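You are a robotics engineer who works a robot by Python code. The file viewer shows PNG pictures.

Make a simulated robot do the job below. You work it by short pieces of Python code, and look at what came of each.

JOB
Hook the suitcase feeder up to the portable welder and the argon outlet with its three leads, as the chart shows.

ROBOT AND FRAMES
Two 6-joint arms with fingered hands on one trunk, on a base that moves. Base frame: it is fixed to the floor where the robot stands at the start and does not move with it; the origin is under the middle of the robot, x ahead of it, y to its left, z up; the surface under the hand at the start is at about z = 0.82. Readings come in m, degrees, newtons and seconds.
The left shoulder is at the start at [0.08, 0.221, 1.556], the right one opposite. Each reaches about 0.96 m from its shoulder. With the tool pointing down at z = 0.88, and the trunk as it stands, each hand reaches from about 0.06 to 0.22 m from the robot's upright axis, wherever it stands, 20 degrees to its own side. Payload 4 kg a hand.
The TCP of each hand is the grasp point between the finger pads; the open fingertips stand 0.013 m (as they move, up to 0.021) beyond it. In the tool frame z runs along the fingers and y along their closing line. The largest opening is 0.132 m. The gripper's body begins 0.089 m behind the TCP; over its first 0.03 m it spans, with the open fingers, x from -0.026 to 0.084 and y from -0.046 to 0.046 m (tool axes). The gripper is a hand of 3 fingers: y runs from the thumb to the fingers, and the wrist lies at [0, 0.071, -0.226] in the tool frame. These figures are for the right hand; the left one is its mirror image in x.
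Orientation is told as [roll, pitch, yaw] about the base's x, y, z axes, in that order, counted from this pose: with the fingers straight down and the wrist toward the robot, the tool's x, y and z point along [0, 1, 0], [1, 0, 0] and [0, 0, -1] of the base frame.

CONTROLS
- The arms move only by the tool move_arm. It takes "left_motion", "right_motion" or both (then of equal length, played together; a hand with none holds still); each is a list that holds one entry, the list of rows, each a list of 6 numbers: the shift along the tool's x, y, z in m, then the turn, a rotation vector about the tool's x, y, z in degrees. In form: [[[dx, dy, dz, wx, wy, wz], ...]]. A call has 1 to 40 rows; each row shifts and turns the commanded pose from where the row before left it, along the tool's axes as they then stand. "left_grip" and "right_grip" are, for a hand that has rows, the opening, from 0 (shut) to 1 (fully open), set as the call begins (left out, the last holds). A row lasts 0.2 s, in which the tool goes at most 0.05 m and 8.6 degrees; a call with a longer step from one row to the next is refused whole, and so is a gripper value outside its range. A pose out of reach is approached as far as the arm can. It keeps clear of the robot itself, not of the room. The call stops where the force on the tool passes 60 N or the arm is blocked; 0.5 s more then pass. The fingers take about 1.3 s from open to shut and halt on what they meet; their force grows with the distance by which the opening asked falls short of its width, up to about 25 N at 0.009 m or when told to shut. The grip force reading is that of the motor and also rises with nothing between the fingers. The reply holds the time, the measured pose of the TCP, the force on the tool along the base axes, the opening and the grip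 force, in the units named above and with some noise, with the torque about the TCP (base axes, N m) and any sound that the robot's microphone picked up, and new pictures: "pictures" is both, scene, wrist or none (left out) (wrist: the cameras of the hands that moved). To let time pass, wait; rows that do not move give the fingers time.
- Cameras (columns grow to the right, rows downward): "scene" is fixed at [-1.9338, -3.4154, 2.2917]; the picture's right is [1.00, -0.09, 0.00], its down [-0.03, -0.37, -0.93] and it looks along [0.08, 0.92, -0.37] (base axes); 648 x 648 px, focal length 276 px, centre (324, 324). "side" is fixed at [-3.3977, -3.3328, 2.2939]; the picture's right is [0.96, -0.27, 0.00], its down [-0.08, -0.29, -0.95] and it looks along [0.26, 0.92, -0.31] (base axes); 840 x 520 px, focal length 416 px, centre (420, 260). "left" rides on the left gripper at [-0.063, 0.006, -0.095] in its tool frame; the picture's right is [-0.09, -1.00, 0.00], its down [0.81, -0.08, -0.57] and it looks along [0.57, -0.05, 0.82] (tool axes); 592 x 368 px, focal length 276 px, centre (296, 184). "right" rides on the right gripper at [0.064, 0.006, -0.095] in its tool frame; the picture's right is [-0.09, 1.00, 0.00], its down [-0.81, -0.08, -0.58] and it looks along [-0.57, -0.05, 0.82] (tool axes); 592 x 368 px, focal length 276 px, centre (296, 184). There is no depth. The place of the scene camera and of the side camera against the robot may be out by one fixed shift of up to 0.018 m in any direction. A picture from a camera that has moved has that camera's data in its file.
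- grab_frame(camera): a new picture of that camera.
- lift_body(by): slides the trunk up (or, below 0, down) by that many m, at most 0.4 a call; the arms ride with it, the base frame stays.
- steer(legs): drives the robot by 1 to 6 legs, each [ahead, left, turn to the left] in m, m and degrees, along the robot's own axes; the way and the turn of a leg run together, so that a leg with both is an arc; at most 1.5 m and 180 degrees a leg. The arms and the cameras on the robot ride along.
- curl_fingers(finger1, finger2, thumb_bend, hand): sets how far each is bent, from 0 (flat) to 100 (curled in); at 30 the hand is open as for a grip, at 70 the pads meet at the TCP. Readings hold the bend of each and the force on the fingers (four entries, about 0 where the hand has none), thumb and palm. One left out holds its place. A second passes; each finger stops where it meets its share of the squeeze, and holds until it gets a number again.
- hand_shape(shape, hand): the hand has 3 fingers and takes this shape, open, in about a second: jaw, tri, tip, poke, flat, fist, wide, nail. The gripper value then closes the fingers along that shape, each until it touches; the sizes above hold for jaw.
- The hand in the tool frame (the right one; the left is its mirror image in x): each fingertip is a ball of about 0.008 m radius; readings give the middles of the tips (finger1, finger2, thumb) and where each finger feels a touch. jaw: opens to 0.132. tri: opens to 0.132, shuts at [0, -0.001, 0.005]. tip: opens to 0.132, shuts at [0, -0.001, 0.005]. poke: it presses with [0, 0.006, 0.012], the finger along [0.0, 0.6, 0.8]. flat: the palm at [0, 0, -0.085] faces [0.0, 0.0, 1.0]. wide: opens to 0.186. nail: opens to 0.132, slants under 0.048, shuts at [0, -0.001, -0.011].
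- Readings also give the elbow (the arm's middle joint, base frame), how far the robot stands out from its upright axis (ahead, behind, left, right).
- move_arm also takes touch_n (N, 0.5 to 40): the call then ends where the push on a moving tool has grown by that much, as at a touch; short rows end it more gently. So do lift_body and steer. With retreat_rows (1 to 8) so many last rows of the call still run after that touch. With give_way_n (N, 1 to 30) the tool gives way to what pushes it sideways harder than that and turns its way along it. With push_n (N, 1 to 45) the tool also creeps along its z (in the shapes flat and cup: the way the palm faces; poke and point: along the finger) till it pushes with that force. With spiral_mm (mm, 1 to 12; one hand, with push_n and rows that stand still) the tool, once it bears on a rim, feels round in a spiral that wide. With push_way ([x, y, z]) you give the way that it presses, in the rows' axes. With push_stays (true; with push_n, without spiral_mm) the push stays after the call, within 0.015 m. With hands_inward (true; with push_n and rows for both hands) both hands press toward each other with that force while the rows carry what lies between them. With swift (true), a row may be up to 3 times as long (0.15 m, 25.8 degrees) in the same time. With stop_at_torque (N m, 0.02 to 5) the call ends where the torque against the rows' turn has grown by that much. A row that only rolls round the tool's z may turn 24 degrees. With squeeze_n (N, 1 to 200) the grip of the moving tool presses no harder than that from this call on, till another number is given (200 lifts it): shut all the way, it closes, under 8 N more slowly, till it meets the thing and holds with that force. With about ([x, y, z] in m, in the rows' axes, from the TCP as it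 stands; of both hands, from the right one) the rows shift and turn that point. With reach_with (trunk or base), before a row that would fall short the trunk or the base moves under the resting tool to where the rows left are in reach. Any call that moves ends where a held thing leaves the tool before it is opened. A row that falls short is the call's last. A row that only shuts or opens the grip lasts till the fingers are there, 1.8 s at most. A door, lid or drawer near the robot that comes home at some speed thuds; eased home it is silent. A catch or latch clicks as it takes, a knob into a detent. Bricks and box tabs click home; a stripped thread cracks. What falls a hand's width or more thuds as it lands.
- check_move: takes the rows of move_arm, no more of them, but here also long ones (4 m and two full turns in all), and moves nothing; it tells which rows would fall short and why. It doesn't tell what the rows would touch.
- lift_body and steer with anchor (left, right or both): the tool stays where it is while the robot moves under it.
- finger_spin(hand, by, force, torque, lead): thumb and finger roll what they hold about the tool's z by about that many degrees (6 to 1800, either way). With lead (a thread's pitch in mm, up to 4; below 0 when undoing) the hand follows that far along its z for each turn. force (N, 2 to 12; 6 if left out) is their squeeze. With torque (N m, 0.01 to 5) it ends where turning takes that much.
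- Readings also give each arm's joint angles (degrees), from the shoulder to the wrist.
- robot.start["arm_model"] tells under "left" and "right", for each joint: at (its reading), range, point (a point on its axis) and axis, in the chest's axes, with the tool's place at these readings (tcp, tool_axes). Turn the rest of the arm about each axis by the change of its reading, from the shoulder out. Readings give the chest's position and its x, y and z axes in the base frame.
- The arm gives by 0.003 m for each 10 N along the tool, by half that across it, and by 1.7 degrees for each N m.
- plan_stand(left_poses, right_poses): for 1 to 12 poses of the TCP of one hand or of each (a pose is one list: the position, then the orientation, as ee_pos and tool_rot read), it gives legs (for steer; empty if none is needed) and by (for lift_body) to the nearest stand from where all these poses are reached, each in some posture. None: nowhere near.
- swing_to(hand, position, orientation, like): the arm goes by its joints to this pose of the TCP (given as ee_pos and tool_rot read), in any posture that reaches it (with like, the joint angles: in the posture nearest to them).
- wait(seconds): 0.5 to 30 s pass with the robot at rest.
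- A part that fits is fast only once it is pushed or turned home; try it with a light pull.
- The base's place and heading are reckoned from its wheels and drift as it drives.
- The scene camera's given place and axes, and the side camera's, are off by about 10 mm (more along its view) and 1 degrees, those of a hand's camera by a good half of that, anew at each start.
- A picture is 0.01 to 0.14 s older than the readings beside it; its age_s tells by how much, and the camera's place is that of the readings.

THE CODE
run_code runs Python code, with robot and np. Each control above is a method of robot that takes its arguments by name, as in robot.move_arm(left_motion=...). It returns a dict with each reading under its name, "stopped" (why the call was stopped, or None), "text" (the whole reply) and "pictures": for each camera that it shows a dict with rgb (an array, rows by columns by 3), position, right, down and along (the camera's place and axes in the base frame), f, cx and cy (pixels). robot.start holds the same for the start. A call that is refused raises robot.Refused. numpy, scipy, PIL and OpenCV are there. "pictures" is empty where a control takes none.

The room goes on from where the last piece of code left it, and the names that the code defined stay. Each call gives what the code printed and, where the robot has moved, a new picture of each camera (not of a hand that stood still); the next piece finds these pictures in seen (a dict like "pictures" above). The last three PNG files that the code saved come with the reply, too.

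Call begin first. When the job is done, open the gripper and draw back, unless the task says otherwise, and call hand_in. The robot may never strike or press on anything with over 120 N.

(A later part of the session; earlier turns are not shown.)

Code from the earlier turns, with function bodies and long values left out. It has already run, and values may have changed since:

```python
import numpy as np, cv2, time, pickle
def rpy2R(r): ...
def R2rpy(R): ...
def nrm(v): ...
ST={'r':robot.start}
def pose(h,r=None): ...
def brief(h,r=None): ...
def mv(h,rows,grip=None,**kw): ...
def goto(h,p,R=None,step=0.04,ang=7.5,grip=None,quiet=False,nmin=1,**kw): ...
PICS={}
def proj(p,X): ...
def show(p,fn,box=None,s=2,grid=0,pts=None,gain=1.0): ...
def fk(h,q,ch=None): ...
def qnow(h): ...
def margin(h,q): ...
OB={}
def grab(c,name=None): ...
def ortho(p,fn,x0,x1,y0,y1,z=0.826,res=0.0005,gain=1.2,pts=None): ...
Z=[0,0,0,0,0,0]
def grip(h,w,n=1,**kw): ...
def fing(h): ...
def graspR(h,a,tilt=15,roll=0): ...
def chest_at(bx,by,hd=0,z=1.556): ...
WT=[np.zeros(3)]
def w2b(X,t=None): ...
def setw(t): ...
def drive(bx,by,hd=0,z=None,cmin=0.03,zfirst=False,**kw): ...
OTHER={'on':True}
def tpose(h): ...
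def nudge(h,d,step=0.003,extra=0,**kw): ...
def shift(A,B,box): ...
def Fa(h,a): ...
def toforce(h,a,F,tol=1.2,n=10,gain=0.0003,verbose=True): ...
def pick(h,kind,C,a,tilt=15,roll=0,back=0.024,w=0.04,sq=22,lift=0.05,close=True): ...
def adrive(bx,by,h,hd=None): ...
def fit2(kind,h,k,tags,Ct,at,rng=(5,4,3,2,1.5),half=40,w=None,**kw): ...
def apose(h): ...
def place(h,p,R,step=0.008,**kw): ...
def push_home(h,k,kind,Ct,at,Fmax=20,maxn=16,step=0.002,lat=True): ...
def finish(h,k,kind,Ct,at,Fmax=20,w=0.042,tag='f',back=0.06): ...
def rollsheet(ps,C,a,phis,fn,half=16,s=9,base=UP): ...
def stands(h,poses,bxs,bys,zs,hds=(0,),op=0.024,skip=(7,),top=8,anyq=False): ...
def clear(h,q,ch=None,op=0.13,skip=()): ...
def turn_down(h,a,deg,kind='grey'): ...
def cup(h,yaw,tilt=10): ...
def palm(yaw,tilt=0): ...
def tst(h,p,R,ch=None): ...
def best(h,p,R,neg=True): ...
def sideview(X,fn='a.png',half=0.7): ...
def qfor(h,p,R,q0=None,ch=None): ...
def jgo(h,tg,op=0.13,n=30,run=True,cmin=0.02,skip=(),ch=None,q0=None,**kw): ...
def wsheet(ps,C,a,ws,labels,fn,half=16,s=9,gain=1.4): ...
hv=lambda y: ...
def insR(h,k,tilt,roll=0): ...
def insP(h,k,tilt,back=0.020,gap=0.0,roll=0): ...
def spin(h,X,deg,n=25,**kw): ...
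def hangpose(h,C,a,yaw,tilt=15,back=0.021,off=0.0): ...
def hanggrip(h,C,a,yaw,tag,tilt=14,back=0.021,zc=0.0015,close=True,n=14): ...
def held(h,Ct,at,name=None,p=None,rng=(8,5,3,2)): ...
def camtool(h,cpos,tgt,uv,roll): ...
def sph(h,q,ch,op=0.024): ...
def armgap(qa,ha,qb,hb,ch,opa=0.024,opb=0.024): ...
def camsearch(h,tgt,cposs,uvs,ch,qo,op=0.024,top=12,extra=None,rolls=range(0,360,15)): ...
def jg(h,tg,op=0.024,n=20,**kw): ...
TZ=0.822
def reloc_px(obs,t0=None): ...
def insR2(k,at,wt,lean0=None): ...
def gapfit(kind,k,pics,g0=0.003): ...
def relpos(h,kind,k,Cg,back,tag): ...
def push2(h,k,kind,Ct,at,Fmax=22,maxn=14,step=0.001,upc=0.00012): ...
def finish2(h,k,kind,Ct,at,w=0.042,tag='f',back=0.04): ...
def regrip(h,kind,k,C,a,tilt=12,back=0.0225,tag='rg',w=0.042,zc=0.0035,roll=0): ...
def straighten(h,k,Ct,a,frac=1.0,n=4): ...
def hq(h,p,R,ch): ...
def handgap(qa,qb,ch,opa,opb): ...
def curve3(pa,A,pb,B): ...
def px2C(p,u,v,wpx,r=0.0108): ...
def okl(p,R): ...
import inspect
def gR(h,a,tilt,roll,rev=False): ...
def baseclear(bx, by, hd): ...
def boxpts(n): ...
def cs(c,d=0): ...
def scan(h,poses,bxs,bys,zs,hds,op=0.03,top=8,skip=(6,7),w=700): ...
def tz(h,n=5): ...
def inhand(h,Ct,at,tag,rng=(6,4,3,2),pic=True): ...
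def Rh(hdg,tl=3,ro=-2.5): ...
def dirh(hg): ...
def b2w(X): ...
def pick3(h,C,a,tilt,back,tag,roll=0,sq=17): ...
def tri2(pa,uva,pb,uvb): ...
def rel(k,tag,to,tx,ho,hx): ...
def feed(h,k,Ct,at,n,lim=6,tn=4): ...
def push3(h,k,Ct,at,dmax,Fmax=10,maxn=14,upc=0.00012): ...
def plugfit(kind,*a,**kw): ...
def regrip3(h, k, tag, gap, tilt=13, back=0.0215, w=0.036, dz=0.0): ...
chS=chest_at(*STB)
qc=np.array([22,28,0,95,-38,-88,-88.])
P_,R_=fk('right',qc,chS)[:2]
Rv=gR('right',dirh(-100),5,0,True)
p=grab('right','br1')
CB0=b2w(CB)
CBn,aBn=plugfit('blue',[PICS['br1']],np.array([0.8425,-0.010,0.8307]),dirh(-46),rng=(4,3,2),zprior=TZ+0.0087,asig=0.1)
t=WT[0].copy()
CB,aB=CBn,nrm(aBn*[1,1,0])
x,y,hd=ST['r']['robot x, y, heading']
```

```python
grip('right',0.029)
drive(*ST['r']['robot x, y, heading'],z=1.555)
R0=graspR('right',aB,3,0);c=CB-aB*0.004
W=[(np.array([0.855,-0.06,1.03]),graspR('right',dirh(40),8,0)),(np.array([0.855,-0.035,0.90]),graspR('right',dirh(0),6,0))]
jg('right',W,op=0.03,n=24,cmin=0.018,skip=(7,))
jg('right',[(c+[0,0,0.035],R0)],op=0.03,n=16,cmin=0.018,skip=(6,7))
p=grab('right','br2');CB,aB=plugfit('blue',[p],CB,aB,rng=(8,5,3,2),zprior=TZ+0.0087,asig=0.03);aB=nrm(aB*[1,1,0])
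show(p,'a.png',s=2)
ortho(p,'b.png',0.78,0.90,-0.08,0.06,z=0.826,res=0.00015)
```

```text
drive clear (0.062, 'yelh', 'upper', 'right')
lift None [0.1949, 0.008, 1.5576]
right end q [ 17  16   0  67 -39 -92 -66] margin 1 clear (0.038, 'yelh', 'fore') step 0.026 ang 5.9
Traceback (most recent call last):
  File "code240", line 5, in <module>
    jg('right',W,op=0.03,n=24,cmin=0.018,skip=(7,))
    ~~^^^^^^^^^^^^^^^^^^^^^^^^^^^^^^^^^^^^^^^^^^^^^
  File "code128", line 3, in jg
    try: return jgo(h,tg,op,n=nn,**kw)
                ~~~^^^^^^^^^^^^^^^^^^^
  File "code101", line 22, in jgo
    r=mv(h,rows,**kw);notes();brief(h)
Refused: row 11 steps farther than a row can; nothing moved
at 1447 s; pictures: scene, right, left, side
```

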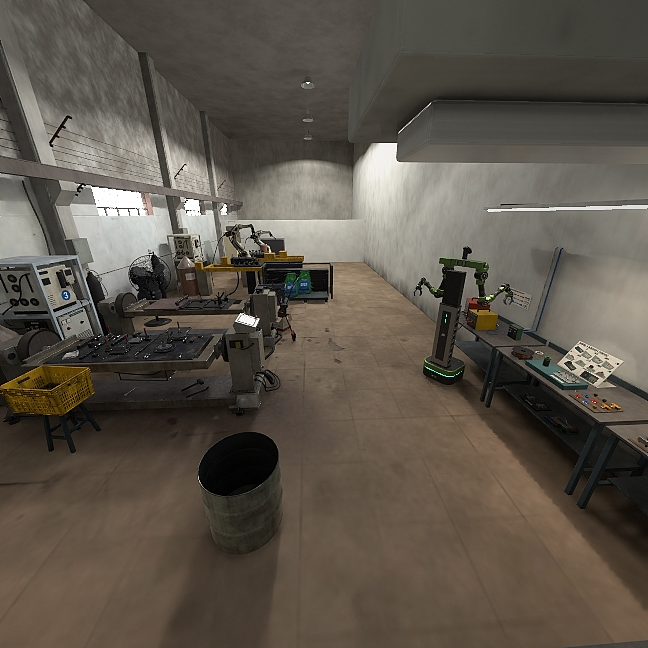

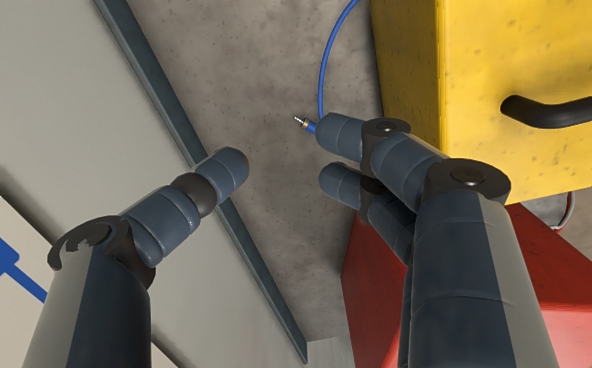

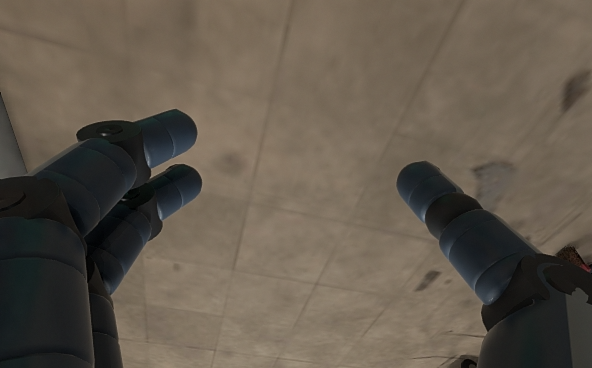

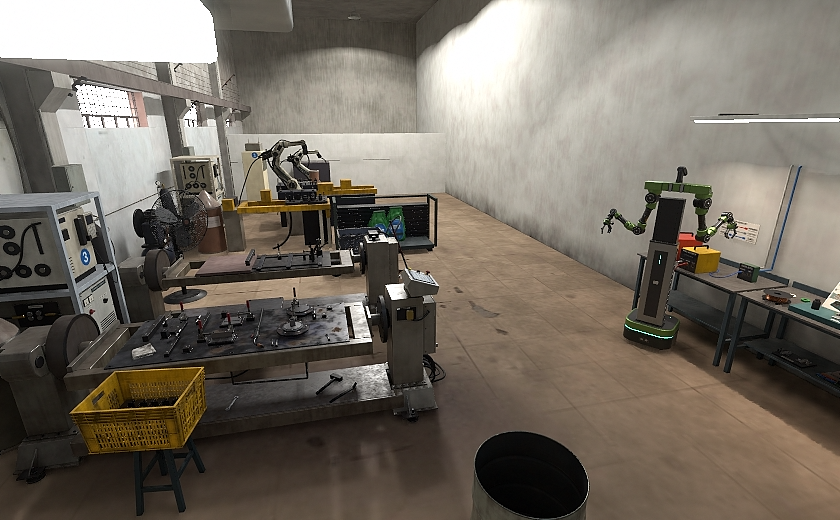

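```python
for f in (pose,apose,tpose): 
    a_,b_=f('right');print(a_,R2rpy(b_))
a_,b_=fk('right',qnow('right'))[:2];print(a_,R2rpy(b_));brief('right')
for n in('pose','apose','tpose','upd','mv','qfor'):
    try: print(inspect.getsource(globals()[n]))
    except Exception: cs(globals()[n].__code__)
jgo('right',W,op=0.03,n=24,run=False)
```

```text
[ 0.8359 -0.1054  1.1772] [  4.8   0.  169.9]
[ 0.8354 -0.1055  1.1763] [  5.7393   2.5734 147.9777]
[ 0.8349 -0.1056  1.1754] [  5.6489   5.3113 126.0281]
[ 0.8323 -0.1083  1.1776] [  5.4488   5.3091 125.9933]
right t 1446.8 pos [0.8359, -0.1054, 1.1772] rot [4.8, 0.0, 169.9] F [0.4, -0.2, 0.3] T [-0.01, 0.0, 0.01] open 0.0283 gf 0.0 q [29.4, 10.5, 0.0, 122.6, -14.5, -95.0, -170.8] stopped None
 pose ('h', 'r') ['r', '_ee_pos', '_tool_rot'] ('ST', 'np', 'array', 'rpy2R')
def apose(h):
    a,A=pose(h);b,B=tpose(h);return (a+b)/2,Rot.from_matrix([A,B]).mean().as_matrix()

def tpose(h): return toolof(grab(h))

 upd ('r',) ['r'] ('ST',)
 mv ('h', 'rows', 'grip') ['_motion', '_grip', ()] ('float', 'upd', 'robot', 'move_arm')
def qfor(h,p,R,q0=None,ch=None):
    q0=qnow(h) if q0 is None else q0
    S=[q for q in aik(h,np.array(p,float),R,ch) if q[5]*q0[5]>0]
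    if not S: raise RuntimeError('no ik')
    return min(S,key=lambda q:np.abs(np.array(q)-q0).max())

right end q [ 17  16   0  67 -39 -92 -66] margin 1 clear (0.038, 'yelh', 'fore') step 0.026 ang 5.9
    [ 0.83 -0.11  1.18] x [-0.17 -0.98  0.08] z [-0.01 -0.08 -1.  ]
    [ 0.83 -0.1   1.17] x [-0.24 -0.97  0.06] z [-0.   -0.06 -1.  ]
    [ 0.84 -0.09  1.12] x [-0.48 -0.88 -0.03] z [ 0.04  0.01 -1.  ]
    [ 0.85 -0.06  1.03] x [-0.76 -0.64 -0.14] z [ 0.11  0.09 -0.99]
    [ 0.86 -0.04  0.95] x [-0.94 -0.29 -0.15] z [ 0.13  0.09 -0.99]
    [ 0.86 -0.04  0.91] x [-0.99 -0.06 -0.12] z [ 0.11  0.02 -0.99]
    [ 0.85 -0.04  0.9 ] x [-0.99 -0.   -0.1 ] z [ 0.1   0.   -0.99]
at 1447 s; pictures: none, as the robot has not moved
```

```python
import types,dis
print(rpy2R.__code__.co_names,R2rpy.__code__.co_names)
R0=np.array([[0,1,0],[1,0,0],[0,0,-1.]])
for f in (pose,tpose):
    a_,b_=f('right');print(a_,R2rpy(b_))
print(R2rpy(fk('right',qnow('right'))[1]))
def gl(co):
    s={i.argval for i in dis.get_instructions(co) if i.opname=='LOAD_GLOBAL'}
    for x_ in co.co_consts:
        if hasattr(x_,'co_code'): s|=gl(x_)
    return s
use={}
for n,f in list(globals().items()):
    if isinstance(f,types.FunctionType) and f.__code__.co_filename.startswith('code'):
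        for g_ in gl(f.__code__):
            if g_ in globals() and not callable(globals()[g_]) and not isinstance(globals()[g_],types.ModuleType): use.setdefault(g_,[]).append(n)
print({k_:v[:6] for k_,v in use.items()})
```

```text
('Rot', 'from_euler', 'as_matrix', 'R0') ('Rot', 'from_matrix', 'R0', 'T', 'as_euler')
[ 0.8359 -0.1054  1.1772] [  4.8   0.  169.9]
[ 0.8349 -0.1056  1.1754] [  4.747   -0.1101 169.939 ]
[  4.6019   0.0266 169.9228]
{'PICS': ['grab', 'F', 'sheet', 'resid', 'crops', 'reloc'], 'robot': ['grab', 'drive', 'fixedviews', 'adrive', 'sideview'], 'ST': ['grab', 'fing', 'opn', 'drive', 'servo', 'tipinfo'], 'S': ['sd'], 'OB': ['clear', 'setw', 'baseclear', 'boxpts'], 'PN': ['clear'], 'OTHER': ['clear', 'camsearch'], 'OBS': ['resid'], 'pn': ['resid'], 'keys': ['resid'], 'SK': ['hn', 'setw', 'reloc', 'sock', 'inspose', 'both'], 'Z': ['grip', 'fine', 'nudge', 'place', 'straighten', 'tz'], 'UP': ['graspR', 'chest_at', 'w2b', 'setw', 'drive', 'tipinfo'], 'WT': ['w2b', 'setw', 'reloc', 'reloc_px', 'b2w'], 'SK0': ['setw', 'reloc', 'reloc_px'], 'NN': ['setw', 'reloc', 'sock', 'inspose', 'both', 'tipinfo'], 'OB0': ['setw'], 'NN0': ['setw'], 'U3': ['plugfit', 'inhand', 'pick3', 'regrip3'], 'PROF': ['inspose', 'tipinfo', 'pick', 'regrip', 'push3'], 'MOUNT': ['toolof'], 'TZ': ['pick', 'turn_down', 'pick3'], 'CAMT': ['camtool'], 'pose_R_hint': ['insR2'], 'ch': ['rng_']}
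at 1447 s; pictures: none, as the robot has not moved
```

```python
Rn=graspR('right',aB,3,0);c=CB-aB*0.004
W=[(np.array([0.855,-0.06,1.03]),graspR('right',dirh(40),8,0)),(np.array([0.855,-0.035,0.90]),graspR('right',dirh(0),6,0))]
jg('right',W,op=0.03,n=24,cmin=0.018,skip=(7,))
jg('right',[(c+[0,0,0.035],Rn)],op=0.03,n=16,cmin=0.018,skip=(6,7))
p=grab('right','br2');CB,aB=plugfit('blue',[p],CB,aB,rng=(8,5,3,2),zprior=TZ+0.0087,asig=0.03);aB=nrm(aB*[1,1,0])
show(p,'a.png',s=2)
ortho(p,'b.png',0.78,0.90,-0.08,0.06,z=0.826,res=0.00015)
```

```text
right end q [ 17  16   0  67 -39 -92 -66] margin 1 clear (0.038, 'yelh', 'fore') step 0.026 ang 5.9
right t 1452.0 pos [0.8537, -0.0339, 0.8994] rot [-6.0, -0.2, 90.0] F [-0.1, 0.0, 0.3] T [-0.02, 0.01, -0.02] open 0.0283 gf 0.0 q [16.8, 14.7, 0.0, 68.1, -39.1, -92.5, -66.5] stopped None
right end q [  17   31    0   37  -18 -104  -22] margin 11 clear (0.036, 'yelh', 'fore') step 0.007 ang 5.5
right t 1455.6 pos [0.8413, -0.0085, 0.8654] rot [-3.2, 0.0, 44.1] F [-0.4, -0.1, 0.4] T [0.03, 0.02, 0.0] open 0.0283 gf 0.1 q [17.3, 28.6, 0.0, 41.0, -18.7, -105.2, -23.0] stopped None
blue C [ 0.8424 -0.0081  0.8326] a [ 0.6935 -0.7198  0.0311] n [58] med px 0.18 sd mm [0.17 0.22 0.29] deg [0.3 1.1] {}
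at 1456 s; pictures: scene, right, side, a.png, b.png
```

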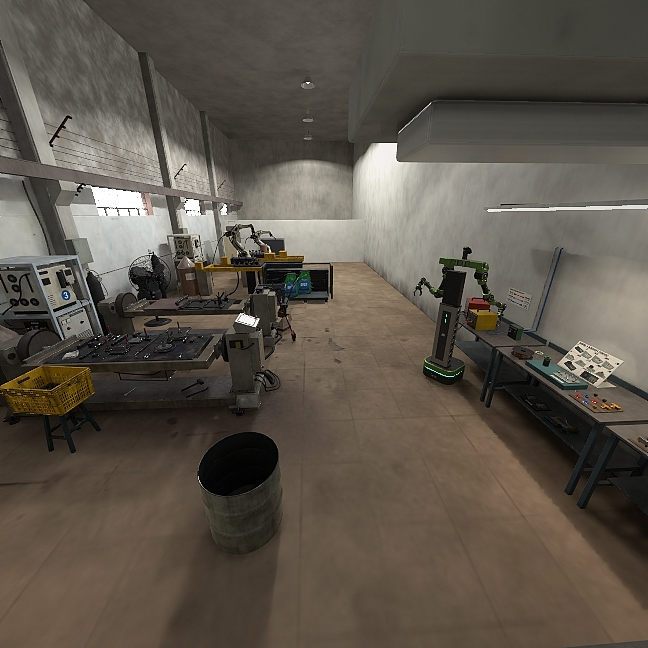

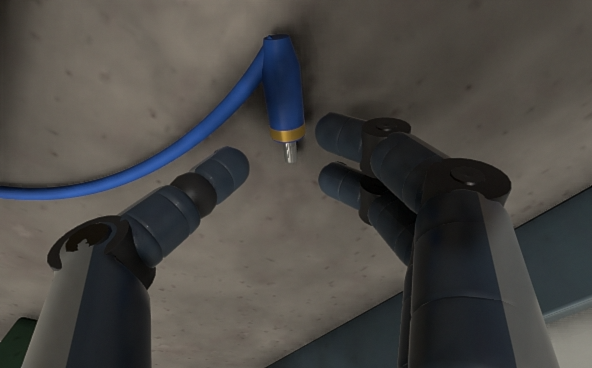

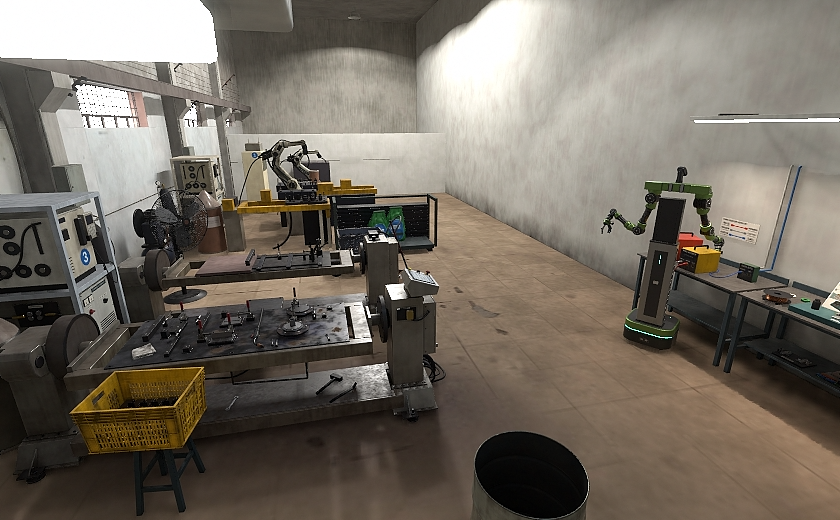

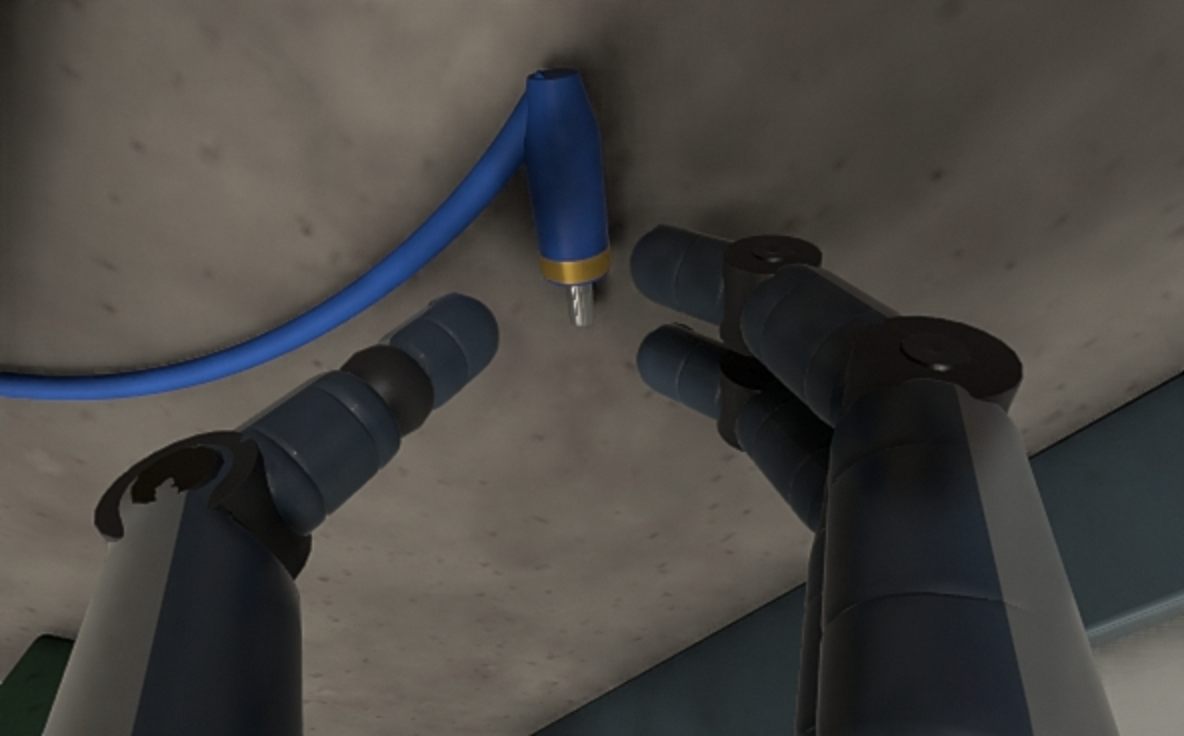

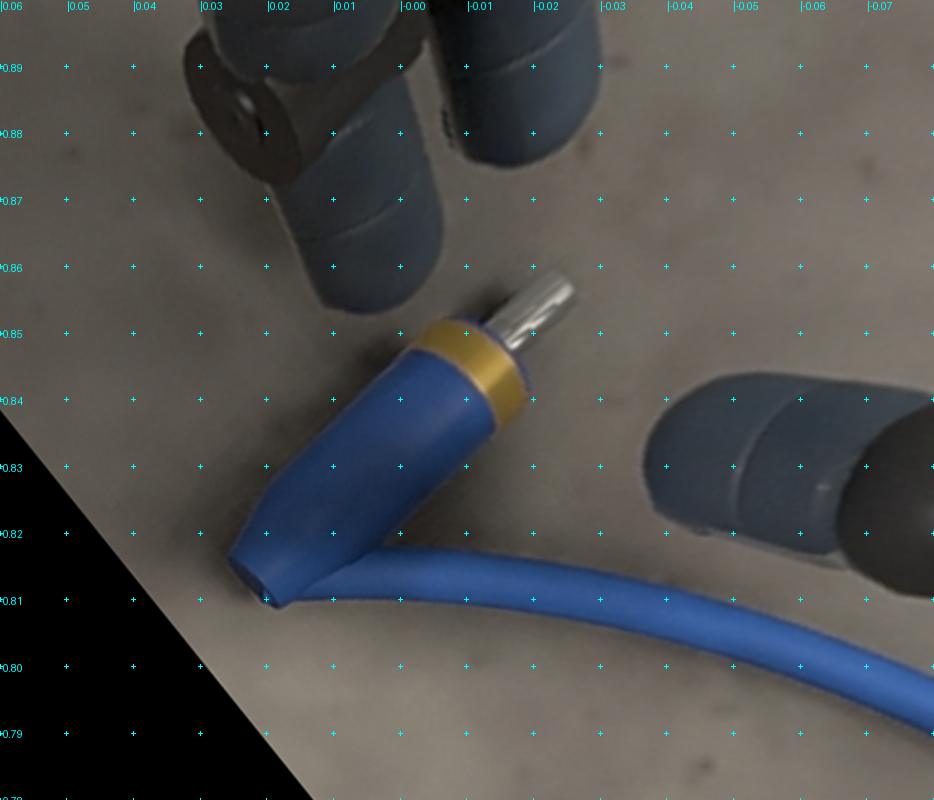

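```python
Rn=graspR('right',aB,3,0);c=CB-aB*0.003+Rn[:,1]*0.0028;c[2]=TZ+0.0087;tcp=c-Rn[:,2]*0.005
goto('right',tcp+[0,0,0.012],Rn,step=0.004,touch_n=3,quiet=True)
r=goto('right',tcp+[0,0,-0.002],Rn,step=0.001,touch_n=2.0);fing('right')
pp,RR=pose('right')
if pp[2]<tcp[2]+0.003:
    nudge('right',[0,0,0.0012],step=0.001)
    grip('right',0.0,squeeze_n=5);fing('right')
    pp,RR=pose('right');jg('right',[(np.array([0.865,-0.005,pp[2]+0.002]),graspR('right',dirh(-25),3,0)),(np.array([0.875,-0.015,pp[2]+0.002]),graspR('right',dirh(-12),3,0))],op=0.015,n=16,cmin=0.015,skip=(6,7))
    fing('right');p=grab('right','br3');show(p,'a.png',s=2)
```

```text
right t 1460.7 pos [0.8435, -0.0026, 0.8358] rot [-2.8, -0.2, 44.2] F [0.5, -0.2, 0.9] T [0.02, 0.0, -0.01] open 0.0287 gf 0.1 q [17.0, 38.7, 0.0, 16.8, -17.5, -91.7, -18.4] stopped stopped in row 14 (right hand): the force on the tool changed by as much as was asked; the commanded pose now lies on the row's line, as far along as the tool got
right jaw open 0.0287 bend [61.0, 61.0, 61.0] tips [[0.0119, 0.0214, 0.0052], [-0.0121, 0.023, 0.0056], [0.0007, -0.024, 0.0036]] ff [1.1, 0.0, 0.0, 0.1, 0.2, 0.0] gf 0.1
    right_touch [[0.0162, 0.0213, 0.0141], None, None]
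right jaw open 0.0132 bend [66.0, 67.0, 66.0] tips [[0.0121, 0.0136, 0.0051], [-0.0127, 0.0136, 0.0058], [0.0005, -0.0142, 0.0044]] ff [2.5, 2.0, 0.0, 0.1, 3.6, 0.1] gf 4.9
    right_touch [[0.01, 0.0073, 0.0069], [-0.0076, 0.0102, 0.0062], [0.0007, -0.008, 0.0057]]
Traceback (most recent call last):
  File "code244", line 8, in <module>
    pp,RR=pose('right');jg('right',[(np.array([0.865,-0.005,pp[2]+0.002]),graspR('right',dirh(-25),3,0)),(np.array([0.875,-0.015,pp[2]+0.002]),graspR('right',dirh(-12),3,0))],op=0.015,n=16,cmin=0.015,skip=(6,7))
                        ~~^^^^^^^^^^^^^^^^^^^^^^^^^^^^^^^^^^^^^^^^^^^^^^^^^^^^^^^^^^^^^^^^^^^^^^^^^^^^^^^^^^^^^^^^^^^^^^^^^^^^^^^^^^^^^^^^^^^^^^^^^^^^^^^^^^^^^^^^^^^^^^^^^^^^^^^^^^^^^^^^^^^^^^^^^^^^^^^^^^^^^^^^^
  File "code128", line 3, in jg
    try: return jgo(h,tg,op,n=nn,**kw)
                ~~~^^^^^^^^^^^^^^^^^^^
  File "code101", line 9, in jgo
    for t in tg: Q.append(np.array(qfor(h,*t,q0=Q[-1],ch=ch) if len(t)==2 else t,float))
                                   ~~~~^^^^^^^^^^^^^^^^^^^^^
  File "code101", line 4, in qfor
    if not S: raise RuntimeError('no ik')
              ^^^^^^^^^^^^^^^^^^^^^^^^^^^
RuntimeError: no ik
at 1463 s; pictures: scene, right, side
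```

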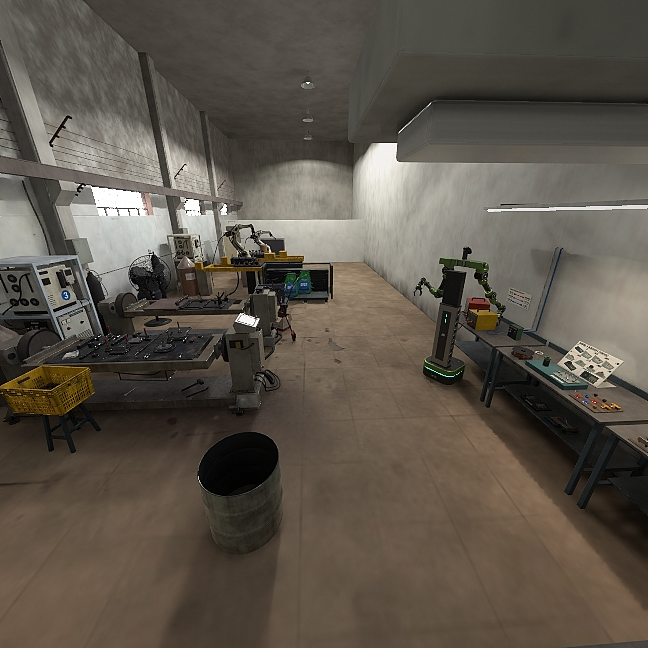

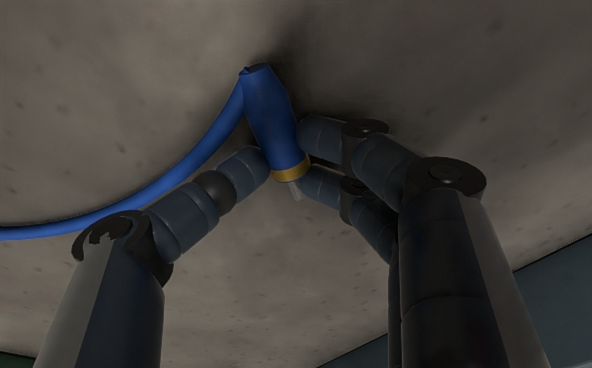

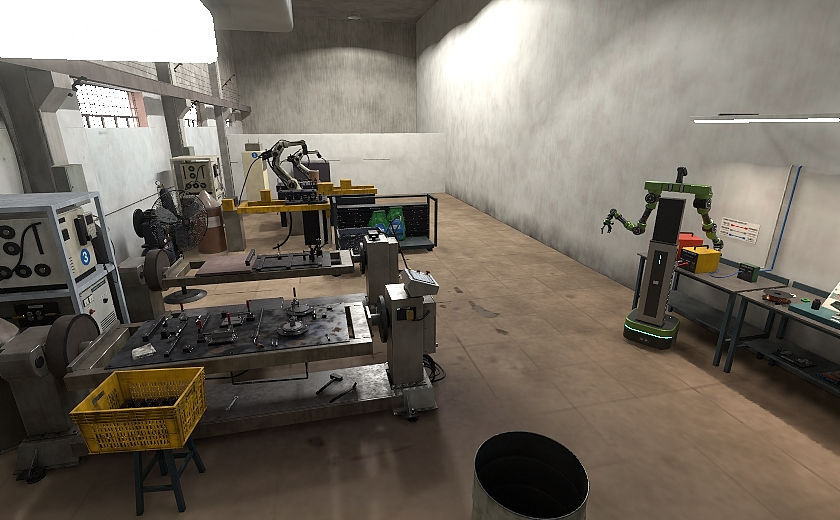

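```python
pp,RR=pose('right');z_=pp[2]+0.002
W=[(np.array([0.848,-0.004,z_]),graspR('right',dirh(-32),3,0)),(np.array([0.862,-0.012,z_]),graspR('right',dirh(-16),3,0)),(np.array([0.868,-0.018,z_]),graspR('right',dirh(-12),3,0))]
for a_,b_ in W:
    q=qfor('right',a_,b_);print(np.round(q),round(margin('right',q)),clear('right',q,None,0.015,(6,7)))
jg('right',W,op=0.015,n=16,cmin=0.015,skip=(6,7))
fing('right');grip('right',0.031,squeeze_n=200)
pp,RR=pose('right');goto('right',pp+[-0.016,0,0.03],step=0.008)
p=grab('right','br3');show(p,'a.png',s=2);ortho(p,'b.png',0.79,0.91,-0.09,0.05,z=0.828,res=0.00015)
```

```text
[ 16.  34.   0.  26. -25. -93. -30.] 22 (0.042, 'yel', 'cam')
[ 16.  31.   0.  31. -33. -88. -43.] 27 (0.048, 'red', 'fore')
[ 16.  31.   0.  32. -35. -86. -47.] 29 (0.052, 'red', 'fore')
right end q [ 16  31   0  32 -35 -86 -47] margin 20 clear (0.041, 'yel', 'cam') step 0.004 ang 3.9
right t 1466.5 pos [0.8669, -0.0181, 0.8412] rot [-3.3, 0.0, 77.9] F [0.2, 0.3, 0.0] T [-0.03, 0.01, 0.02] open 0.0125 gf 3.8 q [16.4, 29.3, 0.0, 35.4, -34.6, -87.2, -47.7] stopped None
right jaw open 0.0125 bend [67.0, 67.0, 66.0] tips [[0.0116, 0.014, 0.0042], [-0.0127, 0.0136, 0.0058], [0.0, -0.0154, 0.0036]] ff [1.7, 1.2, 0.1, 0.0, 2.4, 0.0] gf 3.8
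    right_touch [[0.0095, 0.0086, 0.006], [-0.0089, 0.0088, 0.0076], [0.0019, -0.008, 0.0074]]
right t 1469.2 pos [0.8518, -0.021, 0.8719] rot [-3.3, 0.0, 77.9] F [-0.4, 0.2, -0.3] T [-0.02, 0.0, 0.0] open 0.031 gf 0.1 q [15.9, 21.7, 0.0, 53.4, -34.6, -96.0, -53.2] stopped None
at 1469 s; pictures: scene, right, side, a.png, b.png
```

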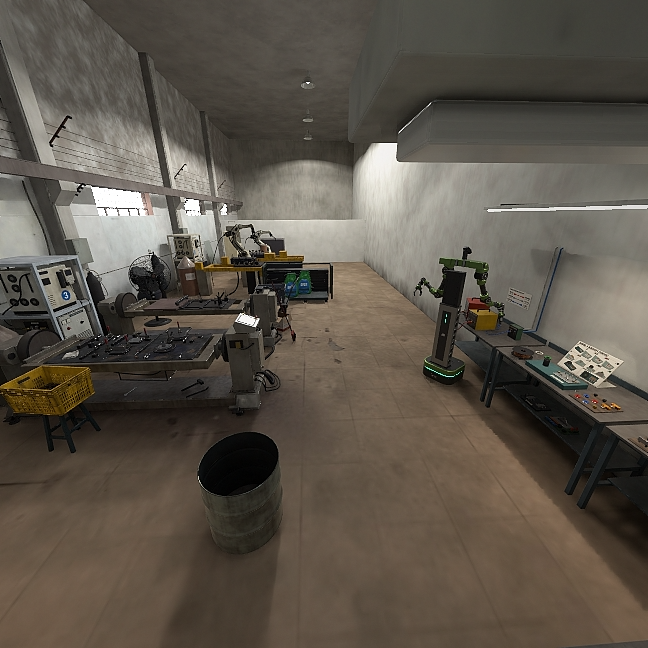

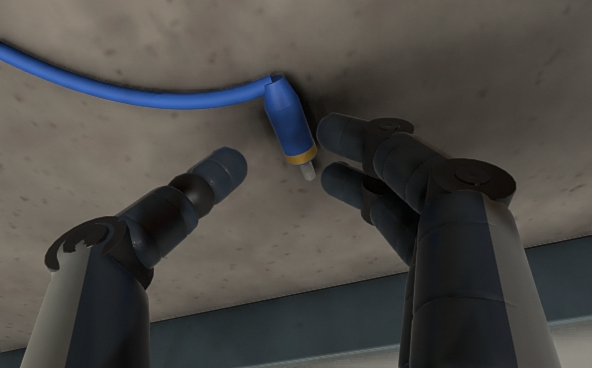

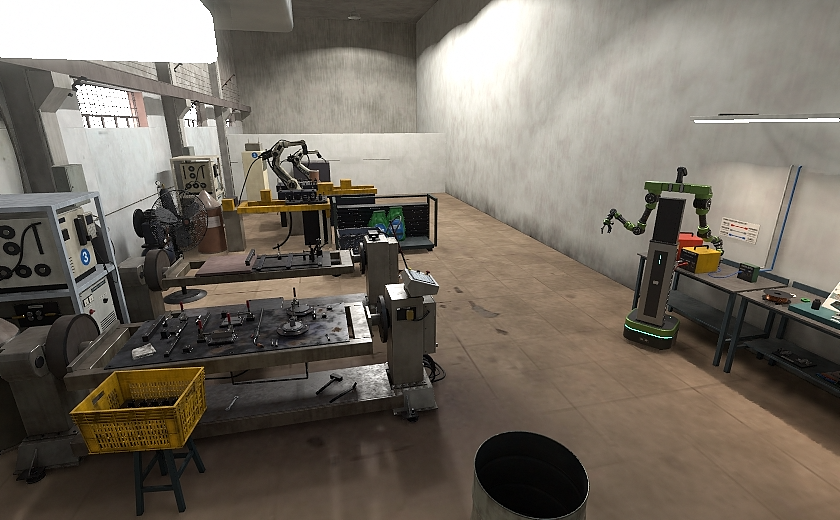

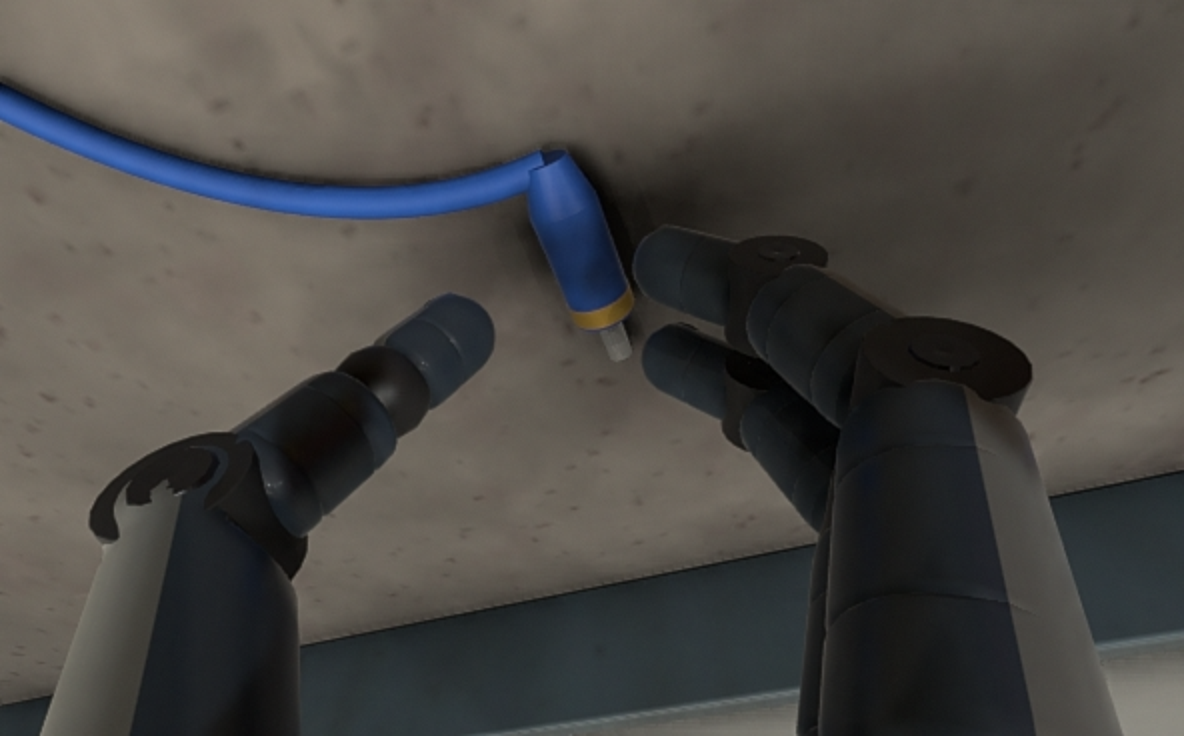

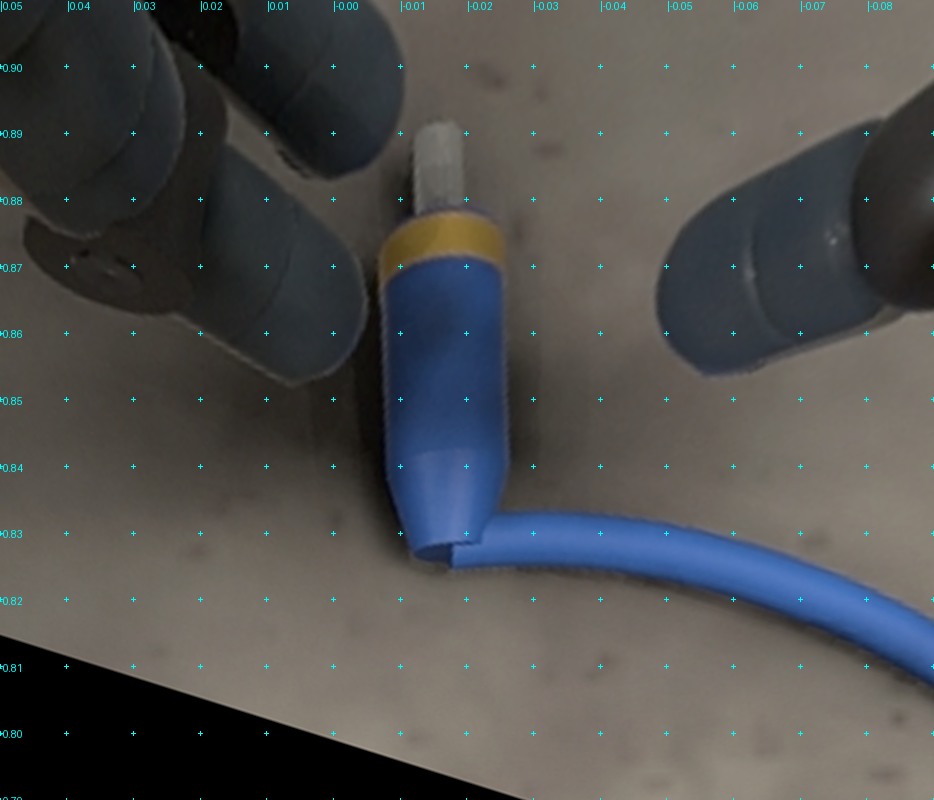

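```python
CB,aB=plugfit('blue',[p],np.array([0.870,-0.016,0.8307]),dirh(1.5),rng=(8,5,3,2),zprior=TZ+0.0087,asig=0.03);aB=nrm(aB*[1,1,0])
Rp=graspR('right',aB,7,0);c=CB-aB*0.0215;c[2]=TZ+0.0087
q=qfor('right',c+[0,0,0.004],Rp);print(np.round(q),round(margin('right',q)),clear('right',q,None,0.03,(6,7)))
assert clear('right',q,None,0.03,(6,7))[0]>0.012
goto('right',c+[0,0,0.036],Rp,step=0.008,ang=4)
Cr,ar=pick3('right',CB,aB,7,0.0205,'bs')
```

```text
blue C [ 0.8711 -0.016   0.83  ] a [0.997  0.0341 0.0697] n [56] med px 0.25 sd mm [0.69 0.19 0.7 ] deg [0.6 1.9] {}
[ 14.  19.   0.  50. -40. -82. -57.] 33 (0.015, 'yelh', 'fore')
right t 1470.5 pos [0.8481, -0.0162, 0.8658] rot [-6.6, 0.1, 91.9] F [-0.6, 0.0, -0.3] T [0.01, 0.02, -0.01] open 0.031 gf 0.1 q [14.1, 15.9, 0.0, 60.9, -39.3, -87.9, -61.6] stopped None
blue C [ 0.8685 -0.0178  0.8344] a [ 0.9992  0.015  -0.0377] n [57] med px 0.19 sd mm [0.6  0.15 0.58] deg [0.3 1. ] {}
blue C [ 0.8683 -0.0164  0.8343] a [ 0.999   0.0121 -0.043 ] n [57] med px 0.20 sd mm [0.52 0.13 0.46] deg [0.4 0.8] {}
right t 1476.4 pos [0.8478, -0.0168, 0.8352] rot [-6.8, 0.1, 90.9] F [-0.4, 0.0, 2.3] T [0.05, 0.05, 0.01] open 0.0308 gf 0.0 q [14.2, 18.5, 0.0, 51.7, -39.5, -83.3, -56.6] stopped stopped in row 13 (right hand): the force on the tool changed by as much as was asked; the commanded pose now lies on the row's line, as far along as the tool got
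right jaw open 0.0308 bend [61.0, 61.0, 61.0] tips [[0.0123, 0.0229, 0.0051], [-0.0122, 0.0242, 0.0048], [-0.0002, -0.024, 0.004]] ff [2.5, 0.0, 0.1, 0.2, 0.0, 0.0] gf 0.0
    right_touch [[0.0154, 0.0222, 0.0142], None, None]
right jaw open 0.0125 bend [66.0, 66.0, 66.0] tips [[0.0118, 0.0144, 0.0043], [-0.0124, 0.0146, 0.0053], [0.0002, -0.0145, 0.0042]] ff [10.3, 7.9, 0.1, 0.0, 16.2, 0.0] gf 16.9
    right_touch [[0.0119, 0.0106, 0.008], [-0.0112, 0.0091, 0.0065], [0.0004, -0.0081, 0.0056]]
expected [-0.0208  0.0003  0.0044] [-0.9927 -0.0031  0.1206]
touch z [6.2 5.8 4.8] open 0.0126
in hand C [-0.0248 -0.      0.0092] tilt 3.1 yaw -1.4 centre at thumb [0.     0.0006 0.0079] back 0.0248
at 1482 s; pictures: scene, right, side, b.png, a.png
```

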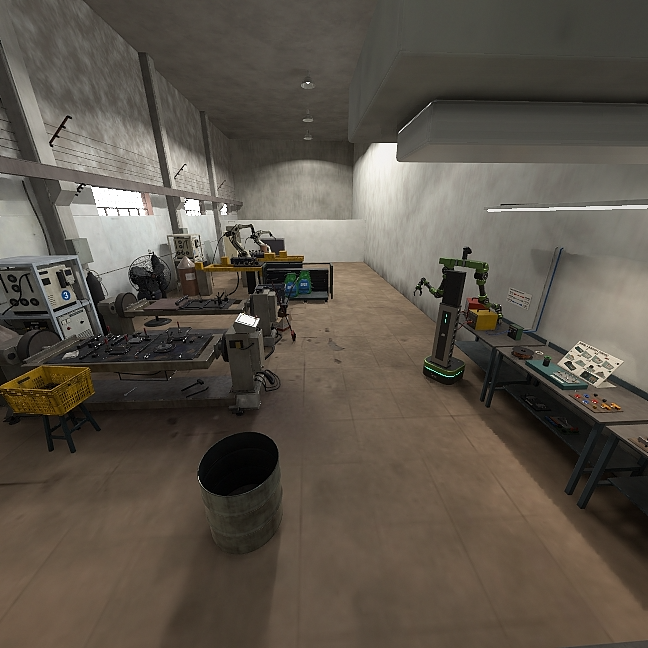

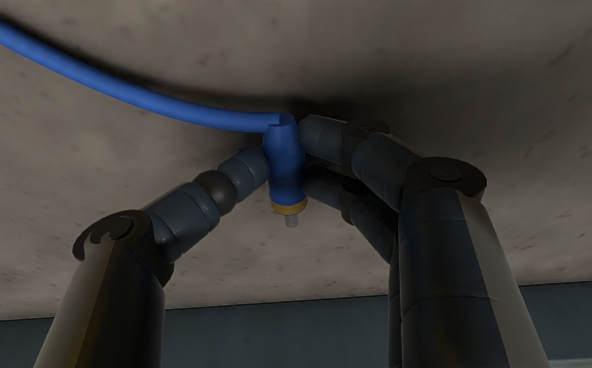

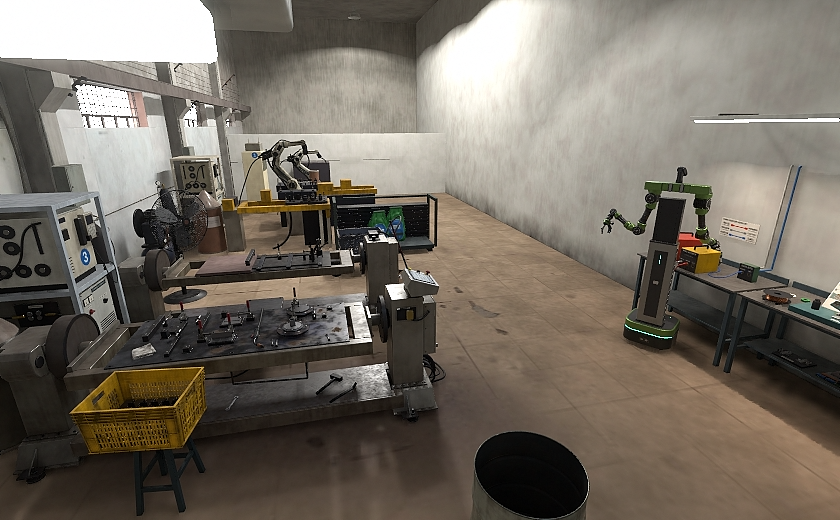

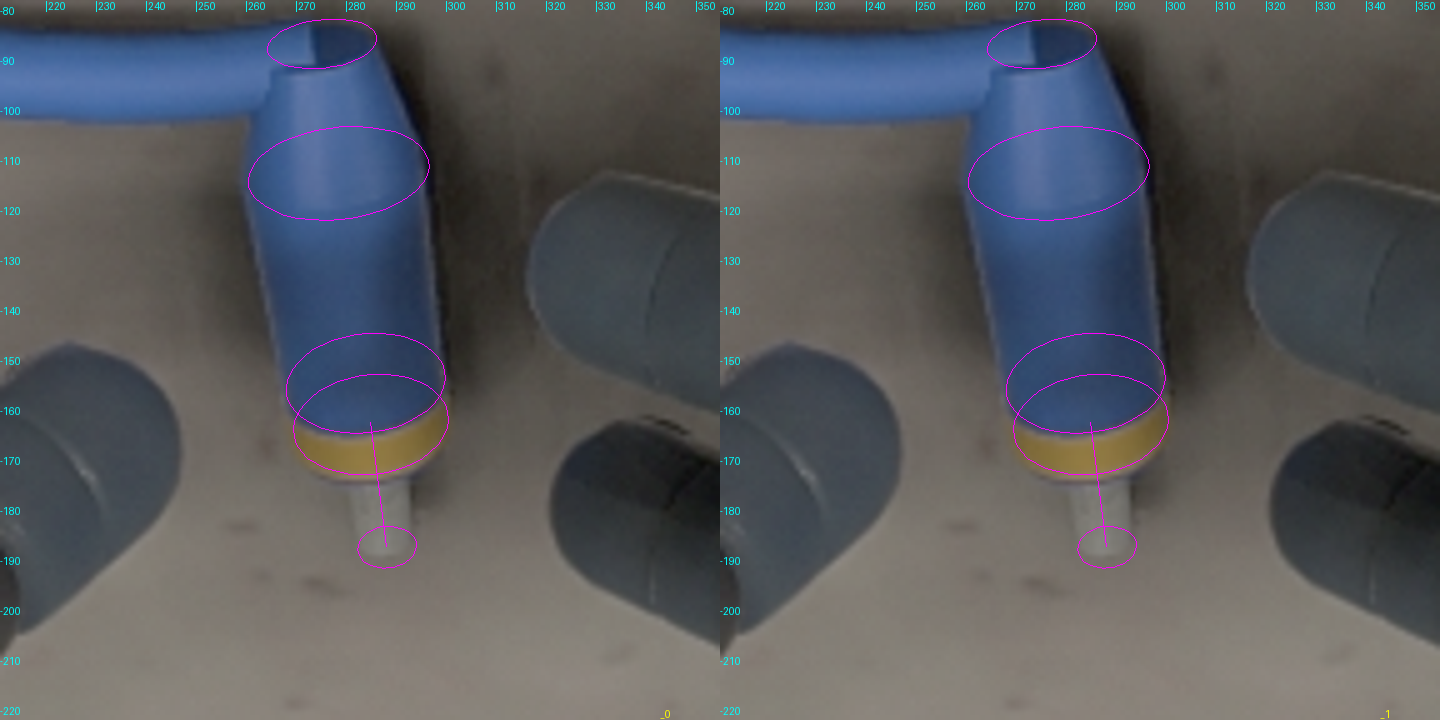

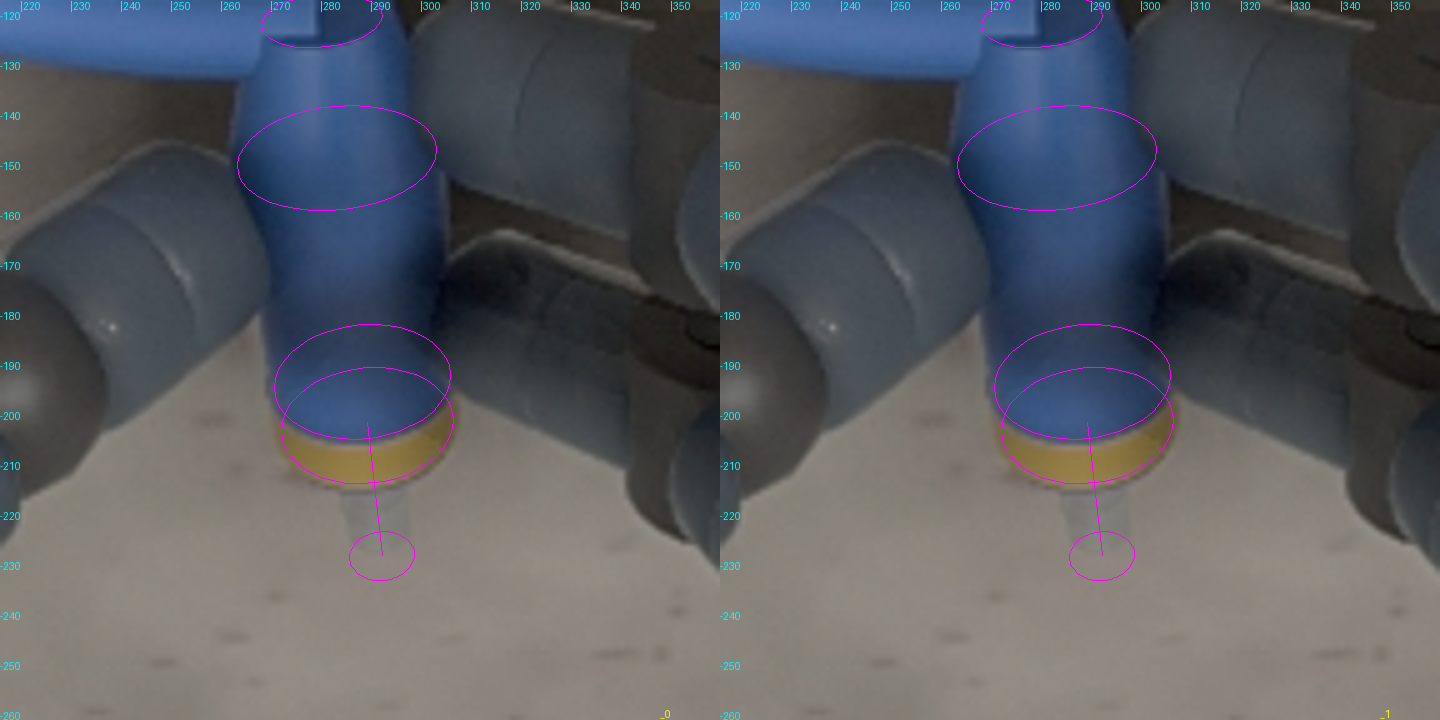

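```python
pp,RR=pose('right');goto('right',pp+[0.006,0,-0.006],step=0.003,quiet=True);pp,RR=pose('right');r=goto('right',[pp[0],pp[1],0.832],step=0.001,touch_n=2.0,quiet=True)
grip('right',0.031,squeeze_n=200);pp,RR=pose('right');goto('right',pp+[0.003,0,0.03],graspR('right',aB,5,0),step=0.008)
def pick4(h,C,a,tilt,back,tag,roll=0,sq=17):
    def find(n,C,a):
        p=grab(h,n);C,a=plugfit('blue',[p],C,a,rng=(8,5,3,2),zprior=TZ+0.0088,asig=0.02,verbose=False)
        d=nrm(C-p['position']);C=p['position']+d*(TZ+0.0088-p['position'][2])/d[2];print('C',C,'heading %.1f'%np.degrees(np.arctan2(a[1],a[0])));return C,nrm(a*[1,1,0])
    C,a=find(tag+'a',C,a);R=graspR(h,a,tilt,roll);tcp=C-a*back-R[:,2]*0.005
    goto(h,tcp+[0,0,0.02],R,step=0.006,touch_n=3,quiet=True);mv(h,[Z]*2)
    C,a=find(tag+'b',C,a);tcp=C-a*back-R[:,2]*0.005
    goto(h,tcp+[0,0,0.008],R,step=0.004,touch_n=3,quiet=True)
    r=goto(h,tcp+[0,0,-0.005],R,step=0.001,touch_n=3.0);fing(h)
    if pose(h)[0][2]>tcp[2]+0.0025: raise RuntimeError('stopped high')
    grip(h,0.0,squeeze_n=7);grip(h,0.0,squeeze_n=sq,n=3);fing(h)
    pp,RR=apose(h);Ct,at=RR.T@(C-pp),RR.T@a;print('expected',Ct,at)
    pp,RR=pose(h);goto(h,pp+[0,0,0.012],step=0.004,quiet=True);tz(h)
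    return inhand(h,Ct,at,tag+'c')
Cr,ar=pick4('right',CB+[0.006,0,0],aB,5,0.0178,'bt',roll=0)
```

```text
right t 1489.1 pos [0.855, -0.0183, 0.8647] rot [-5.4, 0.2, 92.0] F [0.2, 0.2, -0.9] T [0.01, 0.02, 0.0] open 0.0308 gf 0.0 q [15.0, 18.1, 0.0, 57.5, -39.1, -87.3, -62.4] stopped None
C [ 0.8786 -0.019   0.8308] heading -0.2
C [ 0.8765 -0.0194  0.8308] heading -0.8
right t 1495.2 pos [0.8604, -0.0201, 0.8347] rot [-4.4, -0.1, 89.7] F [0.0, 0.1, -0.4] T [-0.02, -0.01, -0.02] open 0.0316 gf 0.2 q [15.7, 22.7, 0.0, 45.5, -38.6, -82.8, -57.2] stopped stopped in row 15 (right hand): the force on the tool changed by as much as was asked; the commanded pose now lies on the row's line, as far along as the tool got
right jaw open 0.0316 bend [60.0, 61.0, 60.0] tips [[0.0124, 0.0237, 0.0053], [-0.0119, 0.0232, 0.0043], [0.0001, -0.0255, 0.004]] ff [0.2, 0.0, 0.1, 0.1, 0.0, 0.1] gf 0.2
right jaw open 0.0144 bend [66.0, 66.0, 66.0] tips [[0.0122, 0.0153, 0.0052], [-0.0117, 0.0144, 0.0054], [0.0001, -0.0148, 0.0028]] ff [7.9, 8.2, 0.0, 0.0, 15.5, 0.0] gf 17.4
    right_touch [[0.0119, 0.009, 0.005], [-0.0116, 0.0089, 0.0064], [0.0004, -0.0092, 0.005]]
expected [-0.0159  0.0016  0.005 ] [-0.9968 -0.0015  0.0802]
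touch z [4.9 6.1 4.9] open 0.0144
in hand C [-0.0191 -0.0002  0.0068] tilt -0.9 yaw -0.4 centre at thumb [ 0.     -0.      0.0071] back 0.0191
at 1500 s; pictures: scene, right, side, a.png
```

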